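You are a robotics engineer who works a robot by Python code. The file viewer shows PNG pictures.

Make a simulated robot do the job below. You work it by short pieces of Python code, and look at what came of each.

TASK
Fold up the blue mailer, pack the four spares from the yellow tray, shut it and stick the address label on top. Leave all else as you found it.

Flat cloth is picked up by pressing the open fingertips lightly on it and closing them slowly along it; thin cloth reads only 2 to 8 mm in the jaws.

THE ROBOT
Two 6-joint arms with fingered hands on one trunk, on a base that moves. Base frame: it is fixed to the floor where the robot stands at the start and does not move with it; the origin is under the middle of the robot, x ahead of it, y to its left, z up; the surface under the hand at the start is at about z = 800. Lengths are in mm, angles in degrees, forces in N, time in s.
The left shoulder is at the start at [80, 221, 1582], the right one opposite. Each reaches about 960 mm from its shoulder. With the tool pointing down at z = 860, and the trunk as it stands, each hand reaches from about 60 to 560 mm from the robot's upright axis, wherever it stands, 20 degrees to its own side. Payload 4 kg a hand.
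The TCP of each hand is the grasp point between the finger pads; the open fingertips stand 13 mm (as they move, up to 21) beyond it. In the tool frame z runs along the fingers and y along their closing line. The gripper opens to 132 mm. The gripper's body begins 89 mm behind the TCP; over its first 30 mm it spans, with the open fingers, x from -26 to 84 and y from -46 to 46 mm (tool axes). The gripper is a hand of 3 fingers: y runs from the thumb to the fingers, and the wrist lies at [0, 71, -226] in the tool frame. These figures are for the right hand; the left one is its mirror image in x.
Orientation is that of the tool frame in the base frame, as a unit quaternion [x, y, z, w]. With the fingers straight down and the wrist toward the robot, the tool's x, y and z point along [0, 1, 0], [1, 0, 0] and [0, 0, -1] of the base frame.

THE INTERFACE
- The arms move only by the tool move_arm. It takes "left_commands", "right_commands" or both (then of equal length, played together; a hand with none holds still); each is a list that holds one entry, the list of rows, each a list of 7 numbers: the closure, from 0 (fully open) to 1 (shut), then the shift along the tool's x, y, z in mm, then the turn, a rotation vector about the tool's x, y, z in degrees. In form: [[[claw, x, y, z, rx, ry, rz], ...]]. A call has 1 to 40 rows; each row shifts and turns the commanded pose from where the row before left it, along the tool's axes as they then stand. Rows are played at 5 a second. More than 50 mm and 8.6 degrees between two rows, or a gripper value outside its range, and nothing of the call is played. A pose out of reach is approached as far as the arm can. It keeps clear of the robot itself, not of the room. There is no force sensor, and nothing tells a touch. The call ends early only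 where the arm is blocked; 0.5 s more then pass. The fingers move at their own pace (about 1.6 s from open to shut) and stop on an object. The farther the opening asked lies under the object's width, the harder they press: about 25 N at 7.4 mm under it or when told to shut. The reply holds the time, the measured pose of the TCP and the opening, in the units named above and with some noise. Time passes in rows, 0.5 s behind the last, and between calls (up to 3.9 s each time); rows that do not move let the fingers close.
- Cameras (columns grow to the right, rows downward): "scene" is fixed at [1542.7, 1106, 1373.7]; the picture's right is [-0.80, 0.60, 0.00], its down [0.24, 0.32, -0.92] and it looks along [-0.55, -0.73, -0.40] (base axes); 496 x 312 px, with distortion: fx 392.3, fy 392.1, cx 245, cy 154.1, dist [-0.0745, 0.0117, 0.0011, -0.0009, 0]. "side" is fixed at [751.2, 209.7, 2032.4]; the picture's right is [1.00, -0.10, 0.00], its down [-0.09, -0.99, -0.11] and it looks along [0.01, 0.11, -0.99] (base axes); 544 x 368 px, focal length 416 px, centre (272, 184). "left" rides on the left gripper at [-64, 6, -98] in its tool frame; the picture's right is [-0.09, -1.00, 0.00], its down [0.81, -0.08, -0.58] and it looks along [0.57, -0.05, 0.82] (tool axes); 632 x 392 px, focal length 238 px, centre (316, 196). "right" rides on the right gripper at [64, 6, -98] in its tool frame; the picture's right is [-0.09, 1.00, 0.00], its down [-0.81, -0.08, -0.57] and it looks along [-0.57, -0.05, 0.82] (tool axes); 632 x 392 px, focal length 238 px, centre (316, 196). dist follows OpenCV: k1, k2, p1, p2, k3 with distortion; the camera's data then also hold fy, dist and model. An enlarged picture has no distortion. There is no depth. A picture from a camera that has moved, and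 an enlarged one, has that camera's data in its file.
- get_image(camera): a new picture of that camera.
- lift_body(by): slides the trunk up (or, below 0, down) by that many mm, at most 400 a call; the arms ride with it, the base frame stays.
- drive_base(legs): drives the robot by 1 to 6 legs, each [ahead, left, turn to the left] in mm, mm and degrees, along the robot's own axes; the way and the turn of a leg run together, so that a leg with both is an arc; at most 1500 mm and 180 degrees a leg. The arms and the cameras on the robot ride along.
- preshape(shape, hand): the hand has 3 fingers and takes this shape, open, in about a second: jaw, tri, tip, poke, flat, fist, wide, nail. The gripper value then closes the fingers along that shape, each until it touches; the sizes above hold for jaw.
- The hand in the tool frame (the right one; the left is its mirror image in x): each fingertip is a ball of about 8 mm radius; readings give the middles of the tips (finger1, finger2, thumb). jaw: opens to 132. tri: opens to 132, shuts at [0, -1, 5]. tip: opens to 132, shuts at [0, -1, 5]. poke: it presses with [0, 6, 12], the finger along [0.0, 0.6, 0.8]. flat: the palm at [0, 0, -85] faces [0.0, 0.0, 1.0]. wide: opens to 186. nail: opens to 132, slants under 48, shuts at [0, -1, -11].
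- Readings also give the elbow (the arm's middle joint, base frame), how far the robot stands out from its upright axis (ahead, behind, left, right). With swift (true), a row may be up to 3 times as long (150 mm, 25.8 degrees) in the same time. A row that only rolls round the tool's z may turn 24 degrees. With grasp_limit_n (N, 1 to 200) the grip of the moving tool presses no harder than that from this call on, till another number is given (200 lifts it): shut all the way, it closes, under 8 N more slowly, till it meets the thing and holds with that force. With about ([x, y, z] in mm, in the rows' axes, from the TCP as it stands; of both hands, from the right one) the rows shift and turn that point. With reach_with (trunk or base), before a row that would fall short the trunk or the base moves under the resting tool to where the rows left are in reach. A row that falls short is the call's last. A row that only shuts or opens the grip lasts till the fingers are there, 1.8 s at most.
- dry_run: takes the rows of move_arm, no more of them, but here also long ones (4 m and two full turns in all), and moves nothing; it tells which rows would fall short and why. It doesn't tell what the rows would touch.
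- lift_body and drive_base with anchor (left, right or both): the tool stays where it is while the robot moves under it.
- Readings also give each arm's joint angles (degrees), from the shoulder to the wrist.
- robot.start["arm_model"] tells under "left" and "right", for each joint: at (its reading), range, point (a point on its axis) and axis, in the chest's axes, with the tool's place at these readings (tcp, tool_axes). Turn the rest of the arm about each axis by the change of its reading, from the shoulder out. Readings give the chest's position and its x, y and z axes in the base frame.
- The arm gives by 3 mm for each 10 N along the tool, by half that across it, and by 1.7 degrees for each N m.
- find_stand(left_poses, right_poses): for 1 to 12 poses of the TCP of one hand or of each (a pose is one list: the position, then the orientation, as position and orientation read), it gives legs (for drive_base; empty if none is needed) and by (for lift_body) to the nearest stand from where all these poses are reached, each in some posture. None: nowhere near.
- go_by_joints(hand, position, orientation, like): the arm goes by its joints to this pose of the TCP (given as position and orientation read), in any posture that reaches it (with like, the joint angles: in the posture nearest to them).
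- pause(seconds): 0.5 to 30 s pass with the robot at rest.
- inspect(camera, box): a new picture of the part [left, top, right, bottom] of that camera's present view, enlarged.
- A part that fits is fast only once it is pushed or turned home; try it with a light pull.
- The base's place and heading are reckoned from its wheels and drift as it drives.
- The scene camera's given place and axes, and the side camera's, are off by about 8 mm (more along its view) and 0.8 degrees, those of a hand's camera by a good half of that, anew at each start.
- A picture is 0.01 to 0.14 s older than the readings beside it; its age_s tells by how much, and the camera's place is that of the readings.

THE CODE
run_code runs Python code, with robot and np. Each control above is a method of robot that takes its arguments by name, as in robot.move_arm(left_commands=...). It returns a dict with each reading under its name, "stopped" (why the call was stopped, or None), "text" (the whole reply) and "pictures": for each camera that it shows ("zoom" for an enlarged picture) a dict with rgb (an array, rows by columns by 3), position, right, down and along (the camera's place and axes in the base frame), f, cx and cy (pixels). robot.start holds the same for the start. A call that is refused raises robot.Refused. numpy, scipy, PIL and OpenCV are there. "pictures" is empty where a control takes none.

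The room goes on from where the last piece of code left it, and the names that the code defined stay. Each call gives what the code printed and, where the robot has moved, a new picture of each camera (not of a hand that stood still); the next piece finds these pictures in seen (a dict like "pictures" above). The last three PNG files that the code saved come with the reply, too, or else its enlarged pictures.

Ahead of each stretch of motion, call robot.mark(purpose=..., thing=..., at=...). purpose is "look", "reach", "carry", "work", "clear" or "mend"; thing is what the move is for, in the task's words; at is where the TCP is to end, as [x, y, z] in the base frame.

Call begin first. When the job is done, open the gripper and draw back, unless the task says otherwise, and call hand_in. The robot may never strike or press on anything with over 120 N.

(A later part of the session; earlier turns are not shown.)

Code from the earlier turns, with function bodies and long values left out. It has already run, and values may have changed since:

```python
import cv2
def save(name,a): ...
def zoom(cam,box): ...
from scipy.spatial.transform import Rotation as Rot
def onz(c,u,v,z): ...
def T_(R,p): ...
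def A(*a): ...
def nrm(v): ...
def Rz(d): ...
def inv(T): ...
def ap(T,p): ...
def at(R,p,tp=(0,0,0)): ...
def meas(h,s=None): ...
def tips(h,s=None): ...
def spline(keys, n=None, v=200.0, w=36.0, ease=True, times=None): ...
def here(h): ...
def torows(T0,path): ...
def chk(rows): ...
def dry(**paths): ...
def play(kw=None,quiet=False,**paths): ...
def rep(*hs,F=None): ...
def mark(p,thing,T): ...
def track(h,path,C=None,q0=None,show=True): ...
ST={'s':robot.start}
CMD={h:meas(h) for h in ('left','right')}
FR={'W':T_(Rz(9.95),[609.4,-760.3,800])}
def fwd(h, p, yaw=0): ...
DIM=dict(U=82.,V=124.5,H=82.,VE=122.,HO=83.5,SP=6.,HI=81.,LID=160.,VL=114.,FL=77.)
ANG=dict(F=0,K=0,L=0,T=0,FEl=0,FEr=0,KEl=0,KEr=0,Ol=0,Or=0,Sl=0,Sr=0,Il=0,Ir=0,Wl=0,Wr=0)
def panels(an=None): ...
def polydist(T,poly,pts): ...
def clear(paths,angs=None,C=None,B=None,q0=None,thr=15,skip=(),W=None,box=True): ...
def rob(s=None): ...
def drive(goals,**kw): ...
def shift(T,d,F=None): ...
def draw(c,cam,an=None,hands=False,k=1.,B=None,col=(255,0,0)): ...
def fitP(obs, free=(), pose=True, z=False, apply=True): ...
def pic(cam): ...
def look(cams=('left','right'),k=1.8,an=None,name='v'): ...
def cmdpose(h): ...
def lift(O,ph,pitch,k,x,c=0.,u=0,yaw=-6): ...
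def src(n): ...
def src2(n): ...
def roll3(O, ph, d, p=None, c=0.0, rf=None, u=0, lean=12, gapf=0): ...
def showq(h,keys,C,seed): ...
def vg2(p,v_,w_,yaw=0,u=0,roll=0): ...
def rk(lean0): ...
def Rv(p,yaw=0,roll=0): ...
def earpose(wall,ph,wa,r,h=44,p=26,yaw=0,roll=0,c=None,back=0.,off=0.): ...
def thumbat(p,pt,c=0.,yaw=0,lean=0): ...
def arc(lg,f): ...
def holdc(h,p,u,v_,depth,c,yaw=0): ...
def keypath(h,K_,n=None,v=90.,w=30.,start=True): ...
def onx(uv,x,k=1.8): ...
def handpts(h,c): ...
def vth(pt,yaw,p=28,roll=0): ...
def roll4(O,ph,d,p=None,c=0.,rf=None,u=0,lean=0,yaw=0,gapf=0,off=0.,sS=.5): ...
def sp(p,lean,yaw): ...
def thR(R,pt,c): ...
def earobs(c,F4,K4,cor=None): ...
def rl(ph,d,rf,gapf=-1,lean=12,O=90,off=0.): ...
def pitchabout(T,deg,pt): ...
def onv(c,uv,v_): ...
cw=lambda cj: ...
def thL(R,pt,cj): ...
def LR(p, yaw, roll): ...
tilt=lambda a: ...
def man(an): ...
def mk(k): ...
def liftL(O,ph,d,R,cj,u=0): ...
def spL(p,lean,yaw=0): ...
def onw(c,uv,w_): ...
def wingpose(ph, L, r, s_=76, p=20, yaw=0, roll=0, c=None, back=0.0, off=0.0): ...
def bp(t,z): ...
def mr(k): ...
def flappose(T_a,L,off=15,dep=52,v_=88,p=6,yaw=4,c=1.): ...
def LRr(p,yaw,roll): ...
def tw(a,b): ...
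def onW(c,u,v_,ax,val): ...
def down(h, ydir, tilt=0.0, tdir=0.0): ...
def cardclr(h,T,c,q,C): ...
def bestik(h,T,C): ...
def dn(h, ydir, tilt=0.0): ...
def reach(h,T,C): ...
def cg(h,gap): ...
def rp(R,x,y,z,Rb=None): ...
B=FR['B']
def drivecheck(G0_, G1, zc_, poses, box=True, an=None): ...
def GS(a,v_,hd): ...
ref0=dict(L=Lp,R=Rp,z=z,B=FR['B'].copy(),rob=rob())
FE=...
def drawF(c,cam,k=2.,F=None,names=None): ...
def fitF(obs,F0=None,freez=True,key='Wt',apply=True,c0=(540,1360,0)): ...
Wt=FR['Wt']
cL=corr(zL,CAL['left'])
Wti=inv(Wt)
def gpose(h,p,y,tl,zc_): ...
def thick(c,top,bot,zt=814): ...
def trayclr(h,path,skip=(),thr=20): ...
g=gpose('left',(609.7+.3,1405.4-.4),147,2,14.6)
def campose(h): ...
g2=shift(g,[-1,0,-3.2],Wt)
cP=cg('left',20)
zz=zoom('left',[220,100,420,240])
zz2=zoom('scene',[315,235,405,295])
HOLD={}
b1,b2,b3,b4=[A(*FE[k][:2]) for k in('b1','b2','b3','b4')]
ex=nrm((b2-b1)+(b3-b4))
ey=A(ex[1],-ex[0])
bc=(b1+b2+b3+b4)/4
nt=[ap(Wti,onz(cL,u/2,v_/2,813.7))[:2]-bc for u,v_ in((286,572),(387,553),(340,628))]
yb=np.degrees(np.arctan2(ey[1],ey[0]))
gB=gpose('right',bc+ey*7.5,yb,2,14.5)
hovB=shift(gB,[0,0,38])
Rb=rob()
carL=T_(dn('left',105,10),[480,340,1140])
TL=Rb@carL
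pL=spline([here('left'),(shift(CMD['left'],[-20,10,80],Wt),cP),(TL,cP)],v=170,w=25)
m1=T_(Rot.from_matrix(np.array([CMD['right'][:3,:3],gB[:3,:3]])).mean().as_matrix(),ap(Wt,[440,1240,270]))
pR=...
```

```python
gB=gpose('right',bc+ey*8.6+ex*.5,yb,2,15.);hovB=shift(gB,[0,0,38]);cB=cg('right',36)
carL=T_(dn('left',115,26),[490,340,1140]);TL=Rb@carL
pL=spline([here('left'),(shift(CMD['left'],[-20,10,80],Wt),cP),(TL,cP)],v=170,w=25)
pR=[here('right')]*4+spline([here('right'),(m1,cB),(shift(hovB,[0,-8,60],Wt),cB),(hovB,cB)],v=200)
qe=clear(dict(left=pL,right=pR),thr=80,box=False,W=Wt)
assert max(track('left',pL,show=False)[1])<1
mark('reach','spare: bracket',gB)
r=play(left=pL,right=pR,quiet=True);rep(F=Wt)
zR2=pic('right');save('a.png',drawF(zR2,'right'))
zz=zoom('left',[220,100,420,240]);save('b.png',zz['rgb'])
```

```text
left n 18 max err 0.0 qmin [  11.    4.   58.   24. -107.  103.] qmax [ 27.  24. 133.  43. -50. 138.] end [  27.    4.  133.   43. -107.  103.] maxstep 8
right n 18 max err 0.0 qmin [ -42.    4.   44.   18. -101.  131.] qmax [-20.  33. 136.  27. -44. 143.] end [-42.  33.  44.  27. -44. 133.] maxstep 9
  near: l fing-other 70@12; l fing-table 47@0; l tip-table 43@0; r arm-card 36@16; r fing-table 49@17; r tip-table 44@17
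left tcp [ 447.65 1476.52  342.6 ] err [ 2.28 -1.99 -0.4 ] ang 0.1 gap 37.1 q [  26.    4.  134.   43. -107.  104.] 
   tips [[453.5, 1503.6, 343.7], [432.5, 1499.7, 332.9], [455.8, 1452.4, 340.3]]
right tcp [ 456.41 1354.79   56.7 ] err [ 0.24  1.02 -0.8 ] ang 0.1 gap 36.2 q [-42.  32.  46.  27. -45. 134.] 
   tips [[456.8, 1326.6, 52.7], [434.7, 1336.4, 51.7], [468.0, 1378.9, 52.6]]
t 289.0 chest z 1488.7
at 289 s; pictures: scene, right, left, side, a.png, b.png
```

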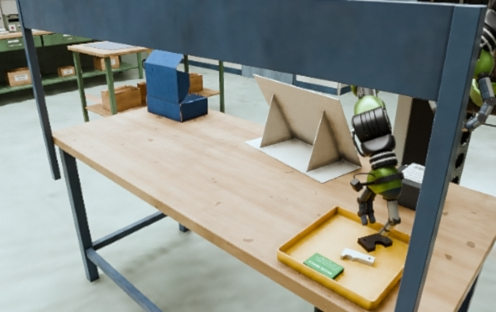

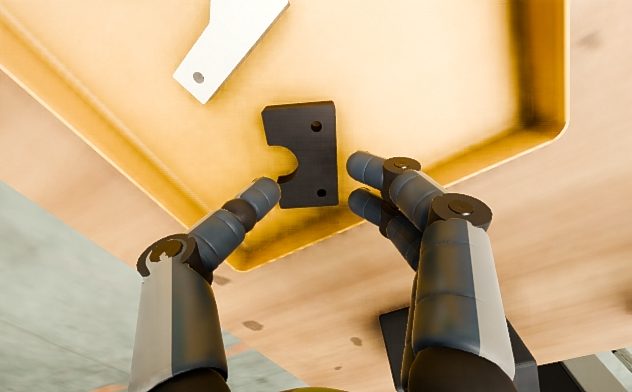

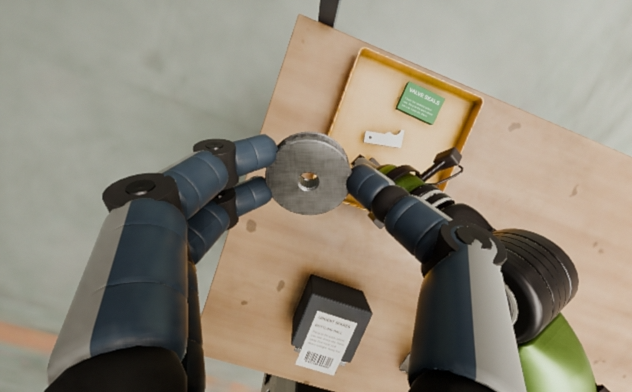

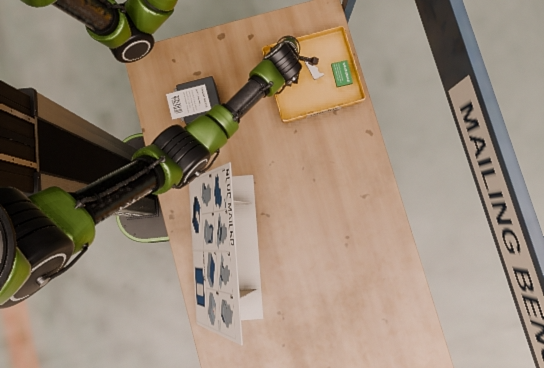

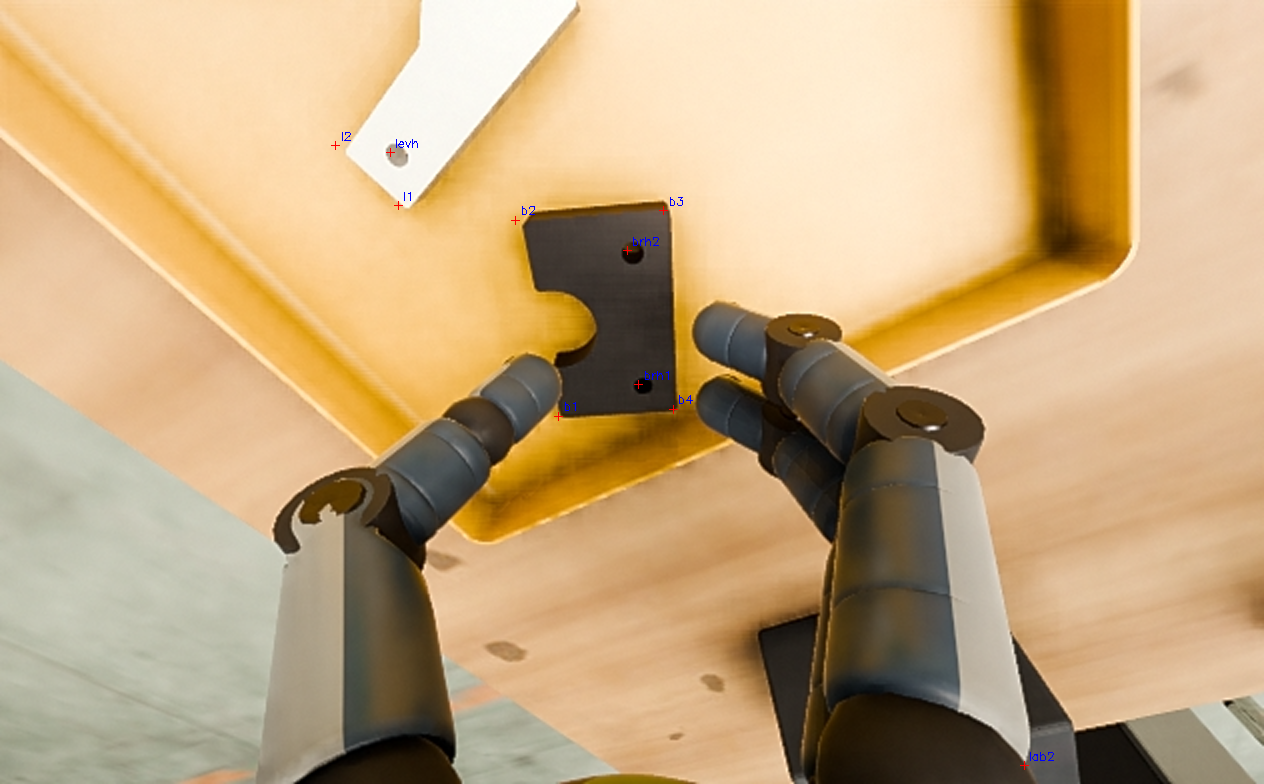

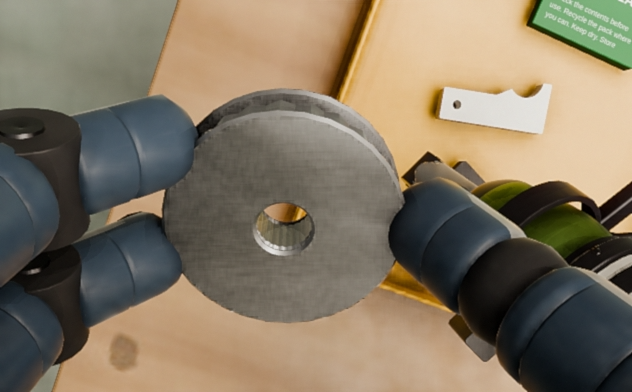

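```python
oR2=dict(levh=(397,155),brh2=(633,252),brh1=(643,385),b2=(523,223),b3=(669,210),b4=(677,410),b1=(562,417))
F2=fitF([(zR2,'right',2,oR2)],apply=False,freez=False);d_=ap(Wti@F2,np.r_[bc,17])-np.r_[bc,17];print(d_)
gB=gpose('right',bc+ey*8.6+ex*.5+d_[:2],yb,1.5,13.3)
pR=spline([here('right'),(shift(gB,[0,0,18]),cB),(gB,cB)],v=60)
r=play(right=pR,quiet=True);rep('right',F=Wt)
tp=ap(Wti,tips('right'))
if not ST['bad'] and tp[:,2].max()<18.5:
    r=play(right=[(gB,cg('right',5))],kw=dict(grasp_limit_n=14),quiet=True);rep('right',F=Wt)
zz=zoom('right',[210,90,410,230]);save('a.png',zz['rgb'])
zz2=zoom('scene',[325,210,415,270]);save('b.png',cv2.resize(zz2['rgb'],None,fx=2,fy=2,interpolation=cv2.INTER_CUBIC))
```

```text
fitF [-1.3  -1.29  0.   -0.05] res [0.2 0.1 0.3 0.6 0.6 0.2 0.3]
[-1.3  -1.22  0.  ]
right tcp [ 454.51 1352.69   20.7 ] err [-0.4   0.16  2.9 ] ang 0.1 gap 37.5 q [-42.  37.  31.  34. -36. 125.] 
   tips [[454.9, 1324.5, 16.6], [432.1, 1333.6, 15.5], [466.0, 1376.8, 16.6]]
t 290.7 chest z 1489.1
right tcp [ 455.79 1353.58   21.  ] err [0.87 1.05 3.2 ] ang 0.2 gap 24.0 q [-42.  37.  31.  34. -36. 125.] 
   tips [[459.6, 1331.6, 16.4], [437.3, 1341.9, 16.6], [464.6, 1372.1, 17.7]]
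t 291.6 chest z 1489.7
at 292 s; pictures: scene, right, side, a.png, b.png
```

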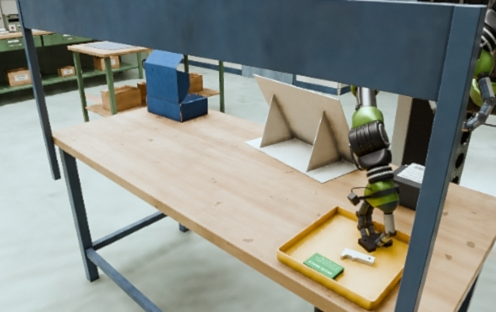

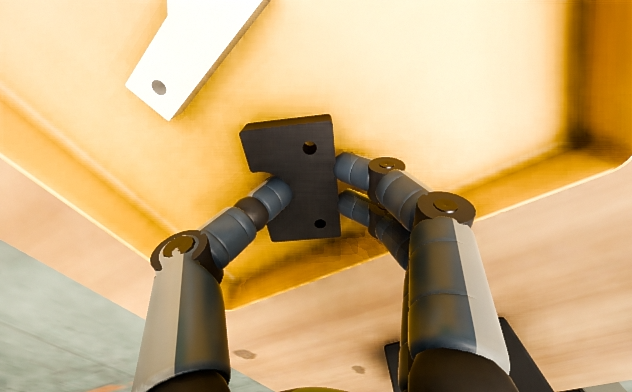

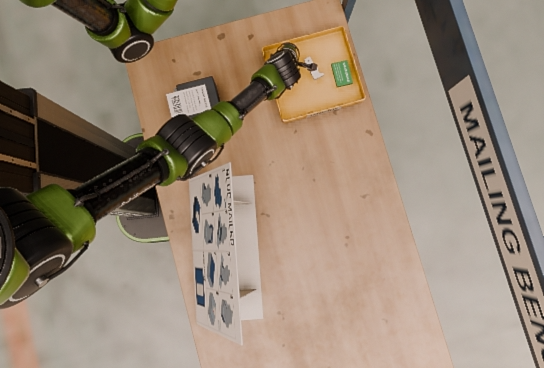

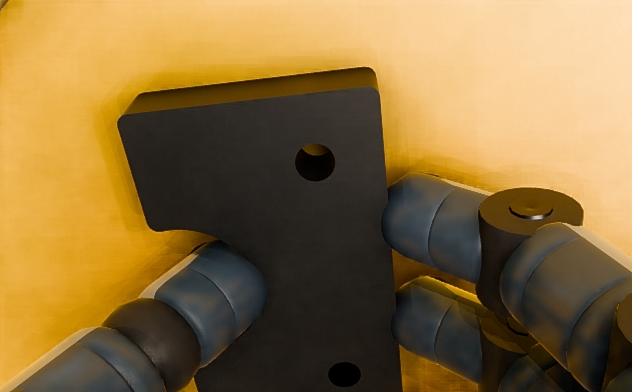

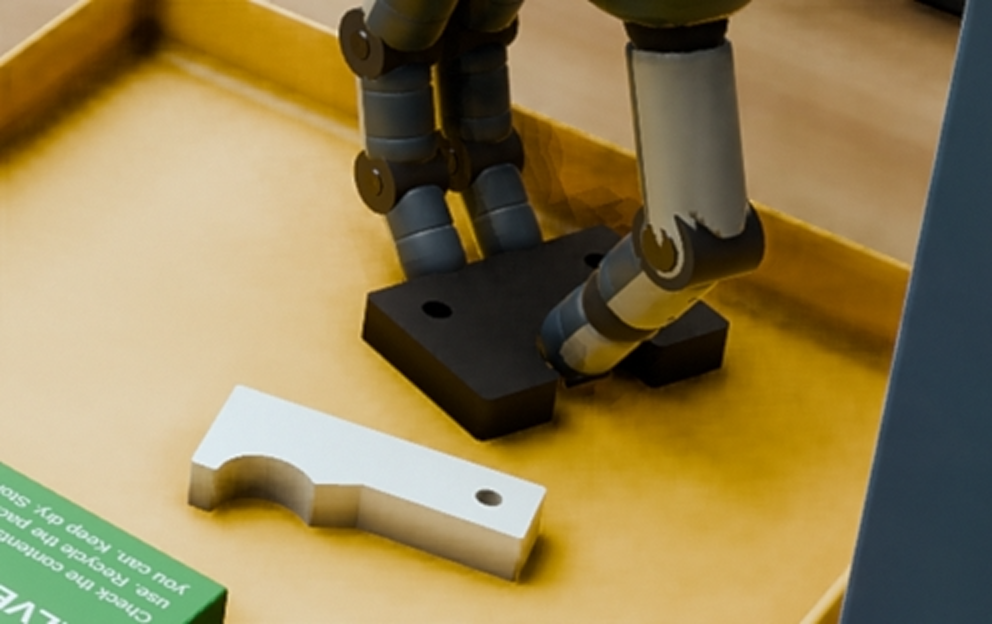

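```python
HOLD['bracket']=inv(meas('right'))@F2@T_(Rz(np.degrees(np.arctan2(ex[1],ex[0]))),np.r_[bc,16.7]);print(HOLD['bracket'])
cBh=cg('right',5)
carR=T_(dn('right',-100,22),[470,-30,1140]);TR=Rb@carR
mark('carry','spare: bracket',TR)
r=play(right=[(shift(gB,[0,0,d],Wt),cBh) for d in (5,11,19,30)],quiet=True);rep('right',F=Wt)
zz=zoom('right',[210,90,410,230]);save('a.png',zz['rgb'])
zz2=zoom('scene',[325,205,415,265]);save('b.png',cv2.resize(zz2['rgb'],None,fx=2,fy=2,interpolation=cv2.INTER_CUBIC))
```

```text
[[ 1.    0.    0.03 -0.85]
 [ 0.   -1.   -0.   -7.77]
 [ 0.03  0.   -1.    4.3 ]
 [ 0.    0.    0.    1.  ]]
right tcp [ 454.3  1354.36   48.3 ] err [-0.61  1.82  0.5 ] ang 0.2 gap 23.8 q [-42.  32.  44.  28. -44. 132.] 
   tips [[458.1, 1332.3, 43.7], [435.8, 1342.7, 44.0], [461.8, 1372.0, 45.9]]
t 293.6 chest z 1489.7
at 294 s; pictures: scene, right, side, a.png, b.png
```

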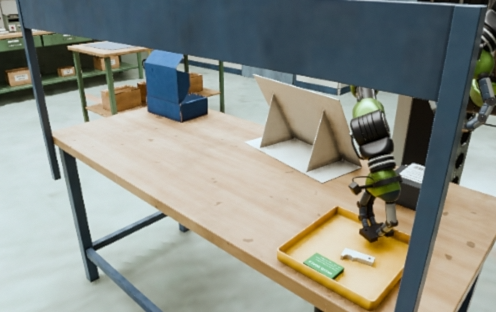

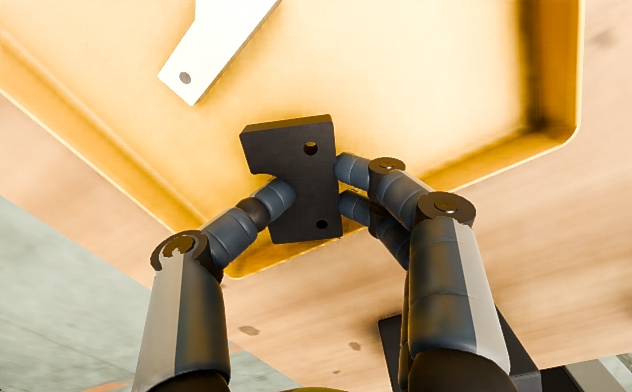

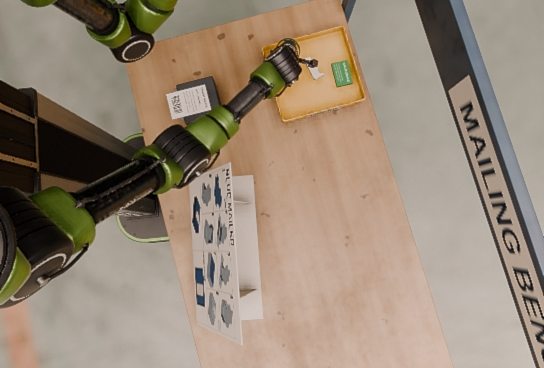

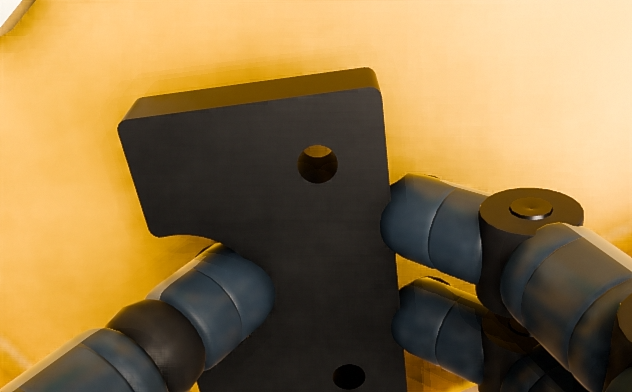

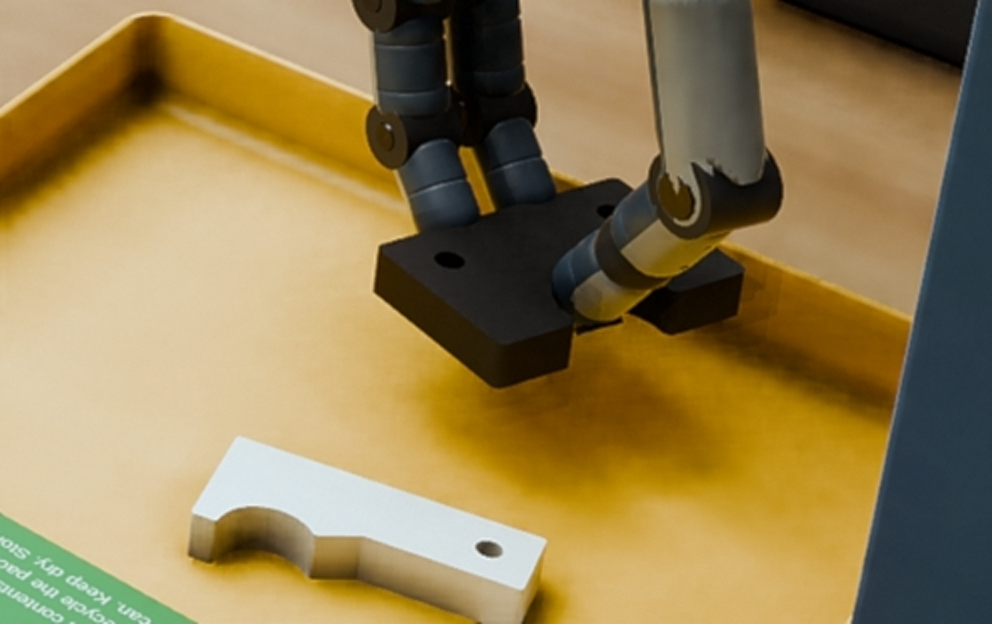

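```python
ANG.update(L=5.5,T=44,Wl=92,Wr=87)
carR=T_(dn('right',-100,26),[440,-20,1140]);TR=Rb@carR
m1=T_(Rot.from_matrix(np.array([CMD['right'][:3,:3],TR[:3,:3]])).mean().as_matrix(),ap(Wt,[445,1270,255]))
pR=spline([here('right'),(shift(CMD['right'],[0,-8,70],Wt),cBh),(m1,cBh),(TR,cBh)],v=180,w=25)
qe=clear(dict(left=[here('left')],right=pR),thr=80,box=False,W=Wt)
G2=GS(-350,161,3.7)
drivecheck(rob(),G2,1490,dict(left=(inv(rob())@CMD['left'],cP),right=(carR,.8)))
C2=shift(G2,[0,0,1490])
for n,h,u,v_,p in (('bracket','right',16,42,78),('pulley','left',-42,48,87)):
    T=B@at(fwd(h,p),[u,v_,11],[0,0,4.5]);print(n,reach(h,T,C2),bestik(h,T,C2))
```

```text
left n 14 max err 0.0 qmin [  27.    4.  133.   43. -107.  103.] qmax [  27.    4.  133.   43. -107.  103.] end [  27.    4.  133.   43. -107.  103.] maxstep 0
right n 14 max err 0.0 qmin [-42.  -1.  45.  14. -93. 129.] qmax [-31.  32. 138.  28. -45. 141.] end [-31.  -1. 138.  15. -93. 129.] maxstep 9
  near: l fing-other 69@4; r arm-card 36@0; r fing-table 51@0; r tip-table 47@0
left [  26.    4.  132.   43. -106.  103.]
right [-31.  -0. 138.  16. -93. 128.]
[-206.26859274409134, -1075.659383794861, 12.750000000000004]
{('left', 'table'): (260, np.str_('arm'), np.float64(0.2)), ('left', 'card'): (50, np.str_('f2tip'), np.float64(0.6)), ('left', 'beam'): (221, np.str_('cam'), np.float64(0.0)), ('left', 'box'): (199, np.str_('th'), np.float64(1.0)), ('right', 'table'): (256, np.str_('arm'), np.float64(0.0)), ('right', 'card'): (60, np.str_('f2tip'), np.float64(0.43)), ('right', 'beam'): (327, np.str_('cam'), np.float64(0.0)), ('right', 'box'): (58, np.str_('f1tip'), np.float64(0.85)), 'legL': (61, np.float64(0.0)), 'legR': (68, np.float64(0.88))}
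bracket 630.8594247677103 [-26.33  10.67  69.97  36.94 -57.23  97.97]
pulley 591.0062278291543 [-15.12   1.53  82.    39.75 -73.15  95.74]
at 294 s; pictures: none, as the robot has not moved
```

```python
r=play(right=pR,quiet=True);rep(F=Wt)
s=ST['s']
if not ST['bad'] and s['right_finger_gap']>20 and s['left_finger_gap']>34:
    mark('carry','spares: bracket and pulley',G2@carR)
    r=drive([G2])
    for h in CMD: CMD[h]=cmdpose(h)
    rep()
    o=look(('left','right'))
```

```text
left tcp [ 447.35 1477.08  343.4 ] err [ 1.98 -1.43  0.4 ] ang 0.1 gap 36.1 q [  26.    4.  134.   43. -107.  104.] 
   tips [[453.2, 1504.1, 344.6], [432.2, 1500.3, 333.7], [455.2, 1452.8, 340.5]]
right tcp [ 335.56 1130.69  344.  ] err [-1.64 -0.83  1.  ] ang 0.3 gap 23.7 q [-31.  -1. 140.  15. -94. 129.] 
   tips [[342.3, 1108.9, 345.2], [321.2, 1115.6, 334.7], [342.2, 1148.6, 341.6]]
t 296.8 chest z 1489.9
legs [[-206.3, -1075.7, 12.8]]
robot in W [-329.01  146.62] [264.7, -664.8, 16.0]
left tcp [ -5.25 346.95 339.51] err [-0.04  1.29  0.77] ang 0.0 gap 36.5 q [  26.    4.  134.   43. -107.  104.] 
   tips [[-5.1, 374.6, 340.6], [-25.7, 367.3, 330.9], [7.5, 324.8, 336.6]]
right tcp [-44.48 -16.29 340.71] err [-0.07 -0.66  1.52] ang 0.1 gap 23.1 q [-31.  -1. 140.  15. -94. 129.] 
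   tips [[-33.5, -36.3, 341.8], [-55.9, -34.0, 332.6], [-41.6, 2.6, 338.3]]
t 303.0 chest z 1488.1
at 303 s; pictures: scene, right, left, side, v_left.png, v_right.png
```

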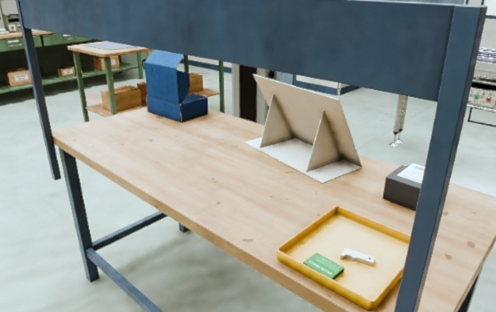

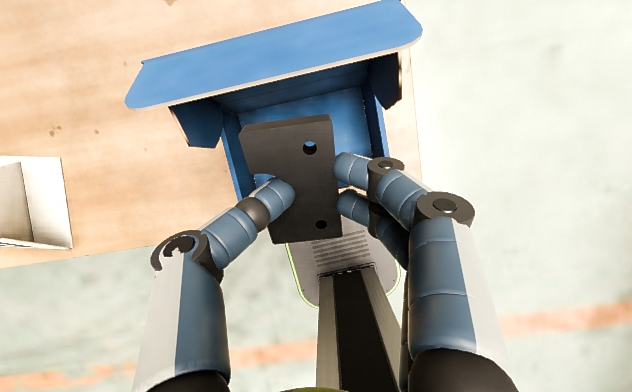

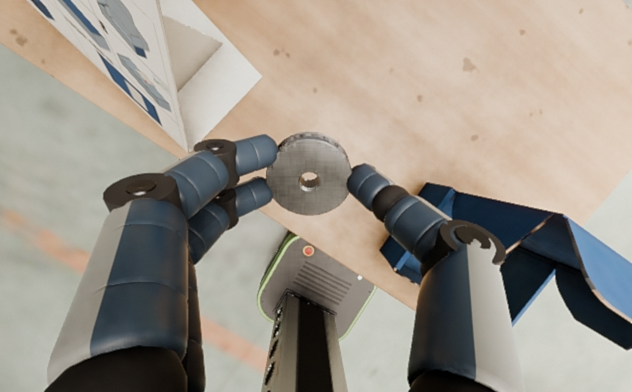

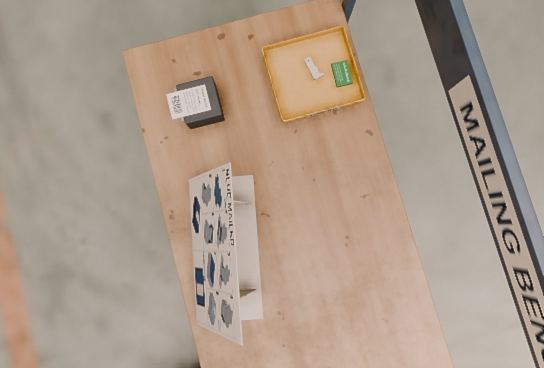

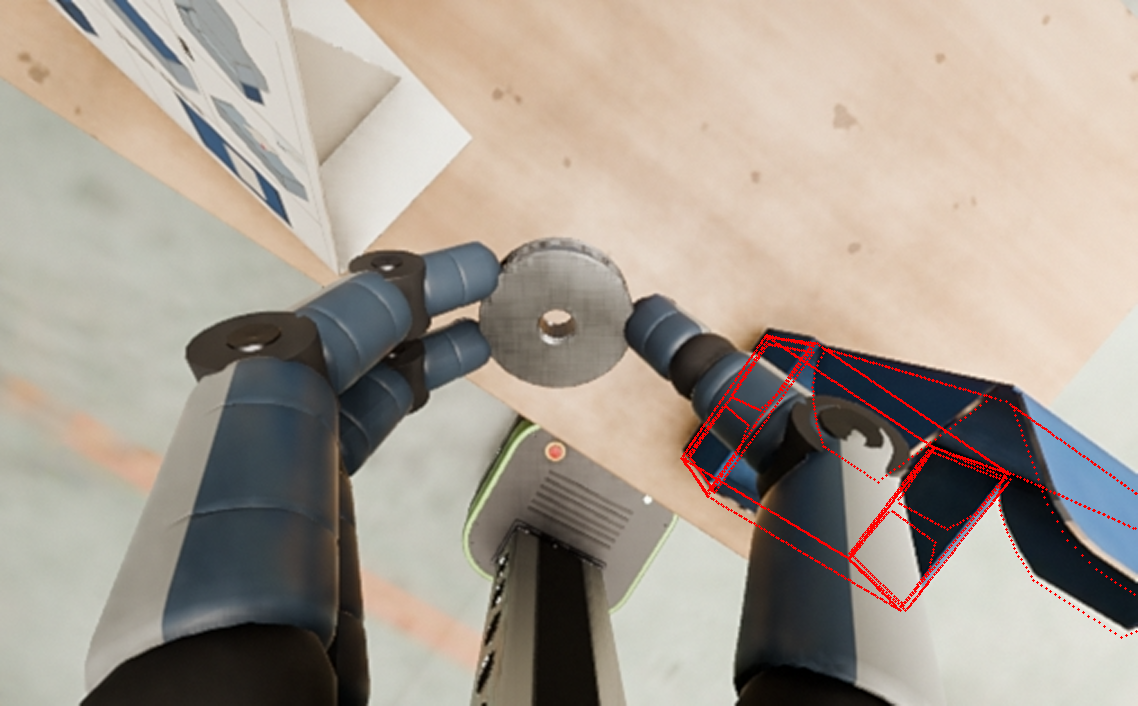

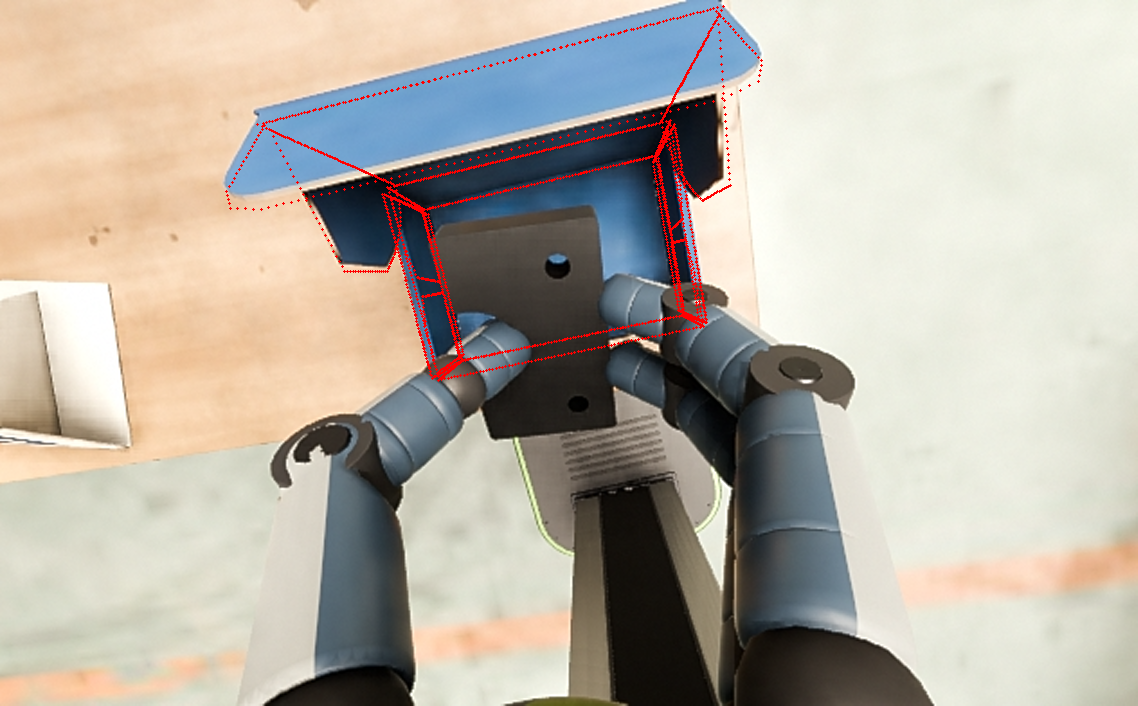

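```python
print(DIM)
Lp,Rp=o['left'],o['right'];k=1.8
obs=[(Lp,'left',(768/k,329/k),'B',(84,125)),(Lp,'left',(684/k,452/k),'B',(-84,125)),(Lp,'left',(1012/k,385/k),'L',(324,114)),(Lp,'left',(1032/k,577/k),'Wr',(234,-187.5)),(Lp,'left',(1128/k,629/k),'Wr',(291,-187.5)),
(Rp,'right',(256/k,110/k),'L',(324,114)),(Rp,'right',(340/k,262/k),'Wl',(291,187.5)),(Rp,'right',(388/k,266/k),'Wl',(234,187.5)),(Rp,'right',(722/k,178/k),'Wr',(291,-187.5)),(Rp,'right',(697/k,197/k),'Wr',(234,-187.5))]
fitP(obs,free=('L','Wl','Wr'))
B=FR['B']
zz=zoom('right',[180,40,440,230]);save('a.png',draw(zz,'right',k=1.8))
zz1=zoom('left',[350,160,632,360]);save('b.png',draw(zz1,'left',k=1.8))
```

```text
{'U': 82.0, 'V': 124.5, 'H': 82.0, 'VE': 122.0, 'HO': 83.5, 'SP': 6.0, 'HI': 81.0, 'LID': 160.0, 'VL': 114.0, 'FL': 77.0}
fitP d [ 4.6  1.6 -0.6 -0. ] {'L': 4.9, 'Wl': 93.4, 'Wr': 88.6} res [1.3 3.6 2.7 2.5 2.8 1.8 1.4 3.3 0.4 1. ]
box in W [154.79 195.17   0.79] yaw 3.2
at 303 s; pictures: a.png, b.png
```

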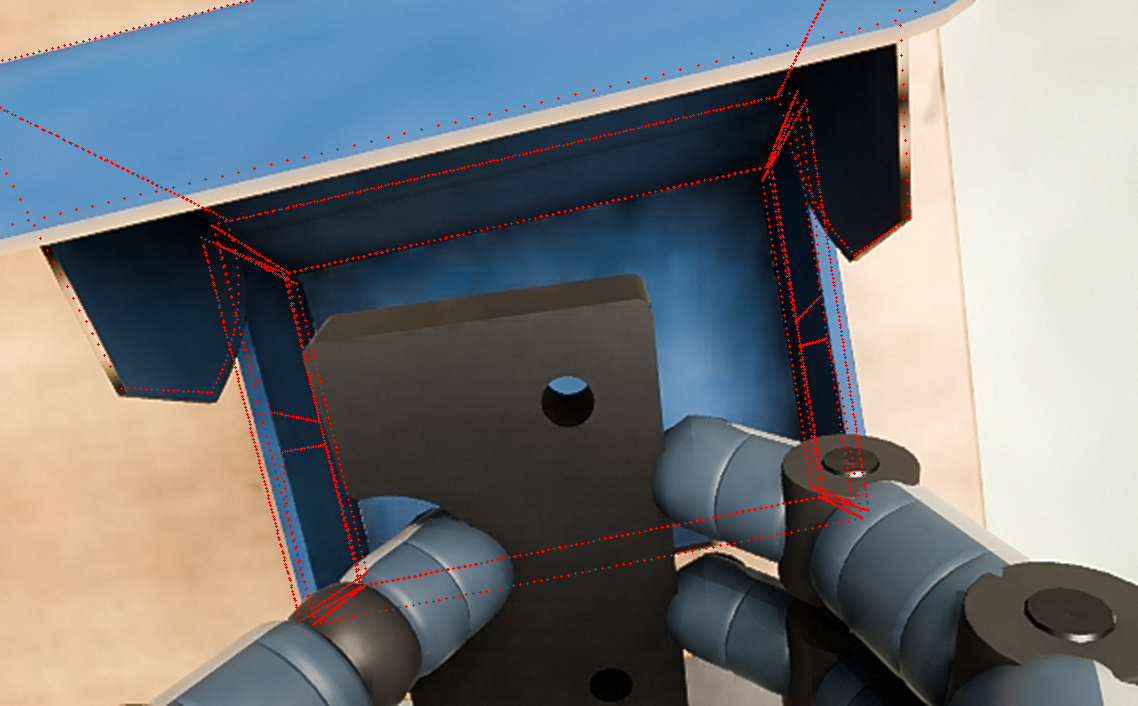

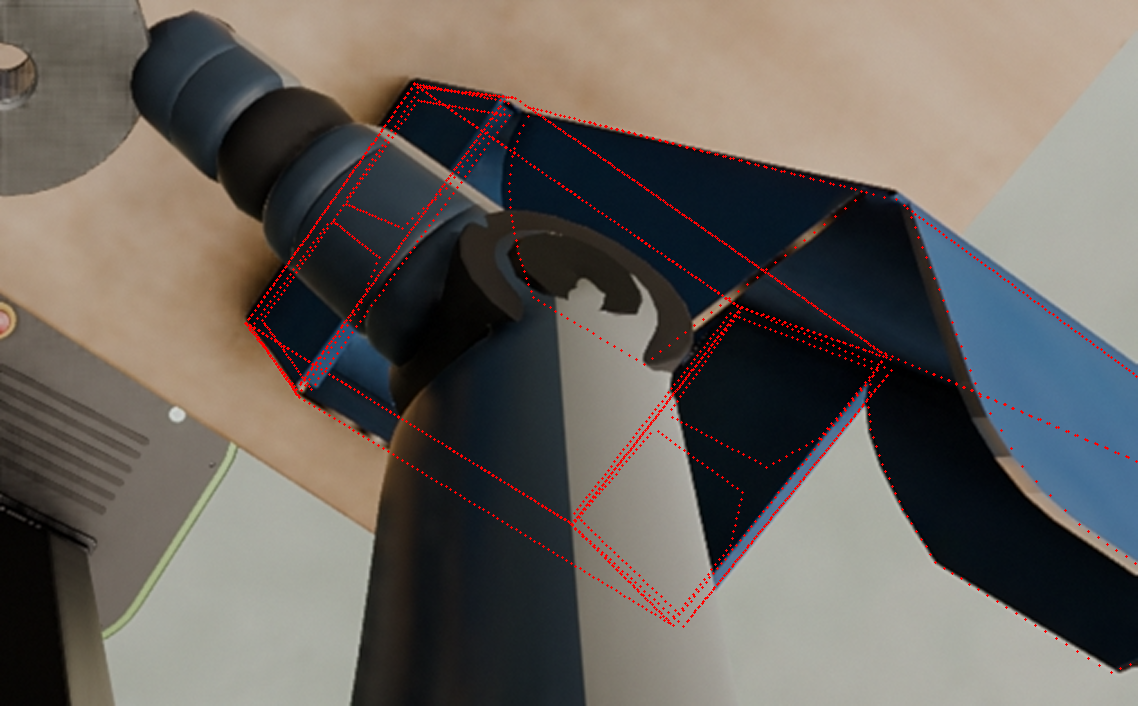

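```python
ANG['T']=46
def partclr(path,Hp,ext,thr=25):
    g=np.array([[x,y,z_] for x in np.linspace(-ext[0],ext[0],5) for y in np.linspace(-ext[1],ext[1],4) for z_ in(0,-11.3)]);best={}
    for i,(T,c) in enumerate(path):
        P=ap(T@Hp,g)
        for k_,(Tp,poly) in panels().items():
            d=polydist(FR['B']@Tp,poly,P).min()-.8
            if d<best.get(k_,(thr,))[0]: best[k_]=(round(float(d),1),i)
    print('  part:',best)
def bp(h,p,u,v_,w,yaw=0): return FR['B']@T_(fwd(h,p,yaw),[u,v_,w])
plB=bp('right',78,13,42,22)
pR=spline([here('right'),(bp('right',66,-45,22,200),cBh),(bp('right',70,-18,40,115),cBh),(bp('right',76,7,42,50),cBh),(shift(plB,[0,0,6]),cBh)],v=170,w=25)+[(shift(plB,[0,0,2.5]),cBh),(plB,cBh)]
print(len(pR));clear(dict(left=[here('left')],right=pR),thr=30,skip=('table',));partclr(pR,HOLD['bracket'],(35.6,21.5))
```

```text
14
left n 14 max err 0.0 qmin [  26.    4.  133.   43. -107.  103.] qmax [  26.    4.  133.   43. -107.  103.] end [  26.    4.  133.   43. -107.  103.] maxstep 0
right n 14 max err 0.0 qmin [-34.  -7.  77.  15. -92. 104.] qmax [-27.   7. 138.  34. -57. 128.] end [-27.   7.  77.  34. -57. 104.] maxstep 8
  near: r fing-B 10@13; r tip-B 6@13; r fing-FEl 27@13; r fing-Il 23@13; r fing-KEl 26@13; r cam-L 9@11; r fing-Ol 29@13; r fing-Sl 24@10; r arm-T 29@11; r cam-T 22@6; r wrist-T 24@11; r body-Wl 27@11
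  part: {'B': (-0.8, 13)}
at 303 s; pictures: none, as the robot has not moved
```

```python
mark('carry','spare: bracket',plB)
r=play(right=pR,quiet=True);rep('right')
o=look(('right',))
z=zoom('scene',[110,30,240,130]);save('v_scene.png',draw(z,'scene',k=2,B=ref0['B']))
```

```text
right tcp [13.27 41.25 23.31] err [ 0.27 -0.75  1.31] ang 0.1 gap 23.1 q [-27.   6.  78.  35. -57. 103.] 
   tips [[26.6, 22.8, 21.1], [2.5, 22.2, 17.6], [13.1, 60.4, 20.9]]
t 306.1 chest z 1489.3
at 306 s; pictures: scene, right, side, v_right.png, v_scene.png
```

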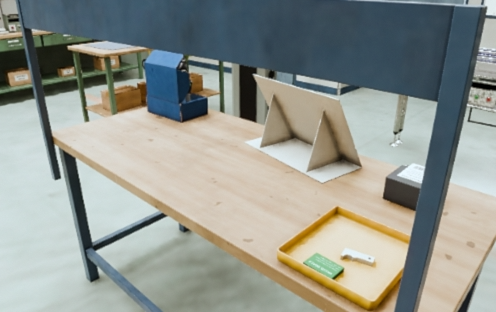

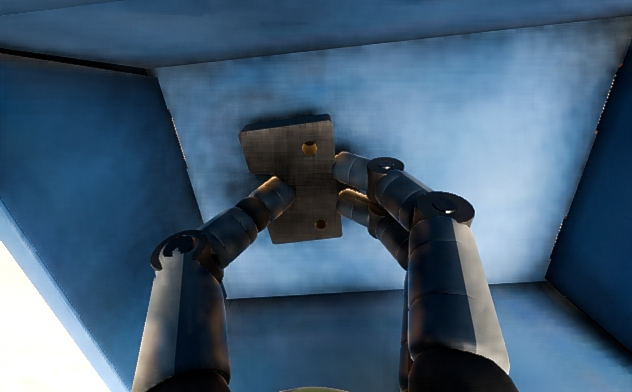

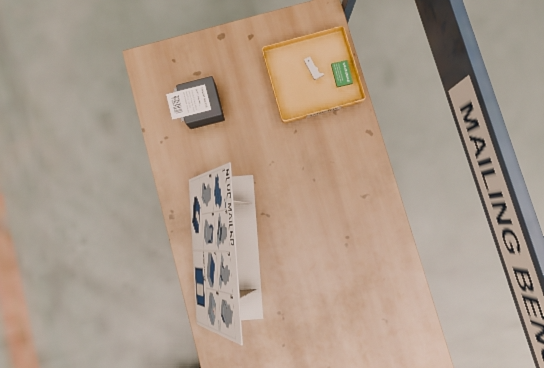

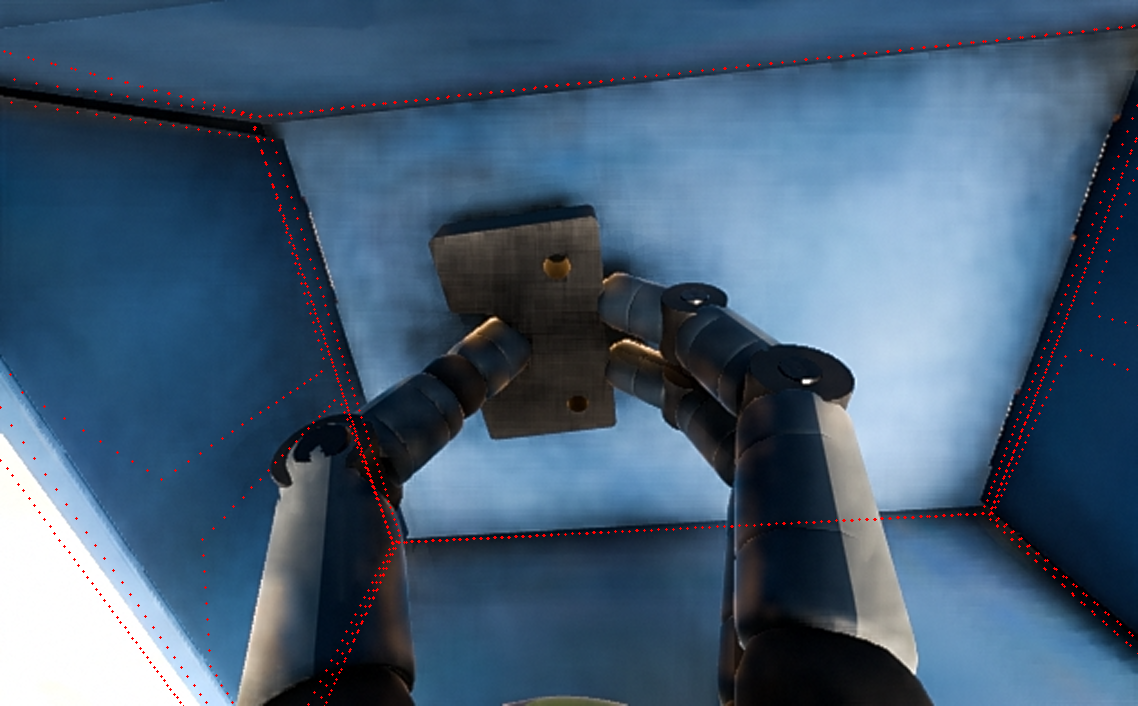

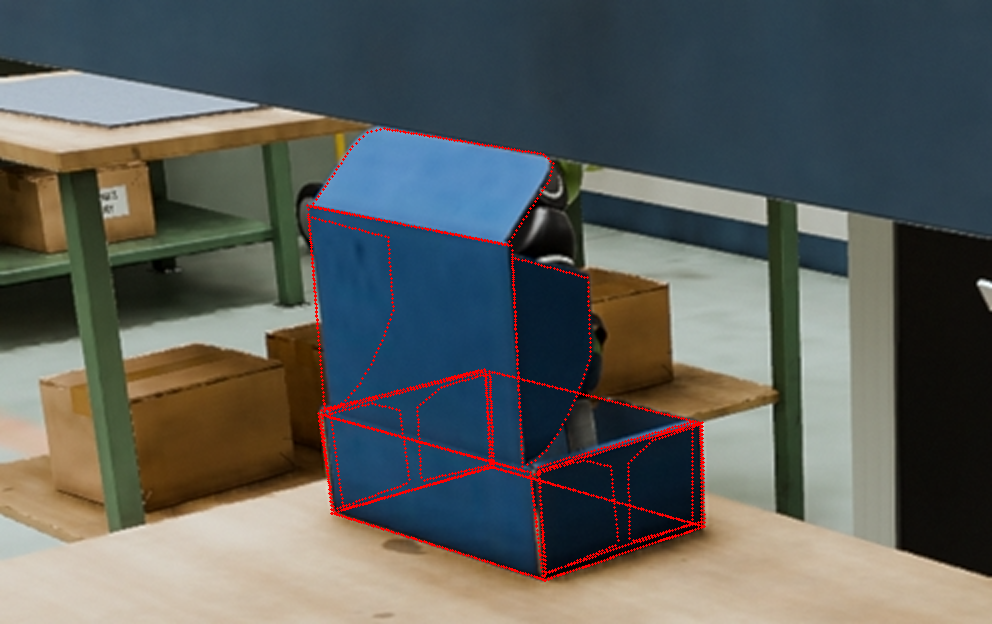

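```python
Rb=rob();carR=T_(dn('right',-82,24),[450,-130,1140]);TR=Rb@carR;cLv=cg('right',78)
co=cg('right',37)
pRa=[(shift(plB,[0,0,-1.5]),cBh),(shift(plB,[0,0,-1.5]),co)]
pRb=spline([pRa[-1],(bp('right',76,7,42,55),co),(bp('right',70,-22,36,120),co),(bp('right',66,-55,-10,205),.6),(TR,cLv)],v=210,w=25)
plP=bp('left',86,-37,-42,16.5)
pLb=[here('left')]*7+spline([here('left'),(bp('left',68,-55,190,290,12),cP),(bp('left',74,-50,30,190,3),cP),(bp('left',82,-40,-35,115),cP),(bp('left',86,-37,-42,50),cP),(shift(plP,[0,0,6]),cP)],v=200,w=25)+[(shift(plP,[0,0,2.5]),cP),(plP,cP)]
print(len(pRb),len(pLb),(inv(B)@TR)[:3,3]);clear(dict(left=pLb,right=pRb),thr=45,skip=('table','B'));partclr(pLb,T_(np.diag([1,-1,-1.]),HOLD['pulley']),(21.5,21.5))
```

```text
12 25 [ -29.8  -129.04  339.21]
left n 25 max err 0.0 qmin [ -29.  -11.   79.   31. -107.  103.] qmax [ 26.   5. 138.  43. -66. 113.] end [-28.   5.  79.  38. -66. 103.] maxstep 8
right n 25 max err 0.0 qmin [ -32.  -12.   80.   23. -112.  103.] qmax [ -2.   6. 139.  46. -58. 115.] end [  -2.   -0.  139.   46. -112.  103.] maxstep 10
  near: l body-F 34@24; l fing-F 21@24; l tip-F 24@24; l fing-FEr 22@22; l fing-Ir 18@21; l cam-L 44@21; l fing-Or 24@21; l fing-Sr 19@21; l arm-T 38@20; l cam-T 15@17; l wrist-T 33@20; l wrist-other 39@18; r fing-FEl 21@0; r fing-Il 16@0; r tip-Il 41@0; r fing-KEl 20@0; r tip-KEl 44@0; r cam-L 12@0; r fing-Ol 22@0; r fing-Sl 17@0; r arm-T 30@0; r cam-T 26@4; r wrist-T 25@0; r body-Wl 27@0; r fing-Wl 31@1; r wrist-Wl 43@0
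  part: {'F': (23.0, 24), 'B': (-0.6, 24)}
at 306 s; pictures: none, as the robot has not moved
```

```python
pLb=[here('left')]*7+spline([here('left'),(bp('left',66,-62,190,290,12),cP),(bp('left',70,-64,30,185,3),cP),(bp('left',80,-44,-35,112),cP),(bp('left',86,-37,-42,50),cP),(shift(plP,[0,0,6]),cP)],v=200,w=25)+[(shift(plP,[0,0,2.5]),cP),(plP,cP)]
clear(dict(left=pLb,right=pRb),thr=30,skip=('table','B'));partclr(pLb,T_(np.diag([1,-1,-1.]),HOLD['pulley']),(21.5,21.5))
mark('clear','spare: bracket',TR)
r=play(right=pRa,quiet=True);print(ST['s']['right_finger_gap'])
assert ST['s']['right_finger_gap']>33
mark('carry','spare: pulley',plP)
r=play(left=pLb,right=pRb,quiet=True);rep()
o=look(('left','right'))
```

```text
left n 25 max err 0.0 qmin [ -29.  -15.   79.   30. -106.  101.] qmax [ 26.   5. 140.  43. -66. 112.] end [-28.   5.  79.  38. -66. 103.] maxstep 9
right n 25 max err 0.0 qmin [ -32.  -12.   80.   23. -112.  103.] qmax [ -2.   6. 139.  46. -58. 115.] end [  -2.   -0.  139.   46. -112.  103.] maxstep 10
  near: l fing-F 21@24; l tip-F 24@24; l fing-FEr 22@22; l fing-Ir 18@21; l fing-Or 24@21; l fing-Sr 19@21; r fing-FEl 21@0; r fing-Il 16@0; r fing-KEl 20@0; r cam-L 12@0; r fing-Ol 22@0; r fing-Sl 17@0; r cam-T 26@4; r wrist-T 25@0; r body-Wl 27@0
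  part: {'F': (23.0, 24), 'B': (-0.6, 24)}
36.4
left tcp [-37.35 -40.28  16.61] err [-0.35  1.72  0.11] ang 0.4 gap 37.7 q [-29.   4.  80.  37. -66. 104.] 
   tips [[-25.0, -15.8, 13.0], [-48.8, -12.8, 12.0], [-37.4, -65.8, 13.5]]
right tcp [ -27.6  -126.65  340.51] err [2.2  2.39 1.3 ] ang 0.4 gap 79.5 q [  -2.   -0.  140.   46. -112.  104.] 
   tips [[-6.0, -170.4, 342.0], [-27.0, -174.7, 331.2], [-33.8, -79.4, 335.7]]
t 313.7 chest z 1489.4
at 314 s; pictures: scene, right, left, side, v_left.png, v_right.png
```

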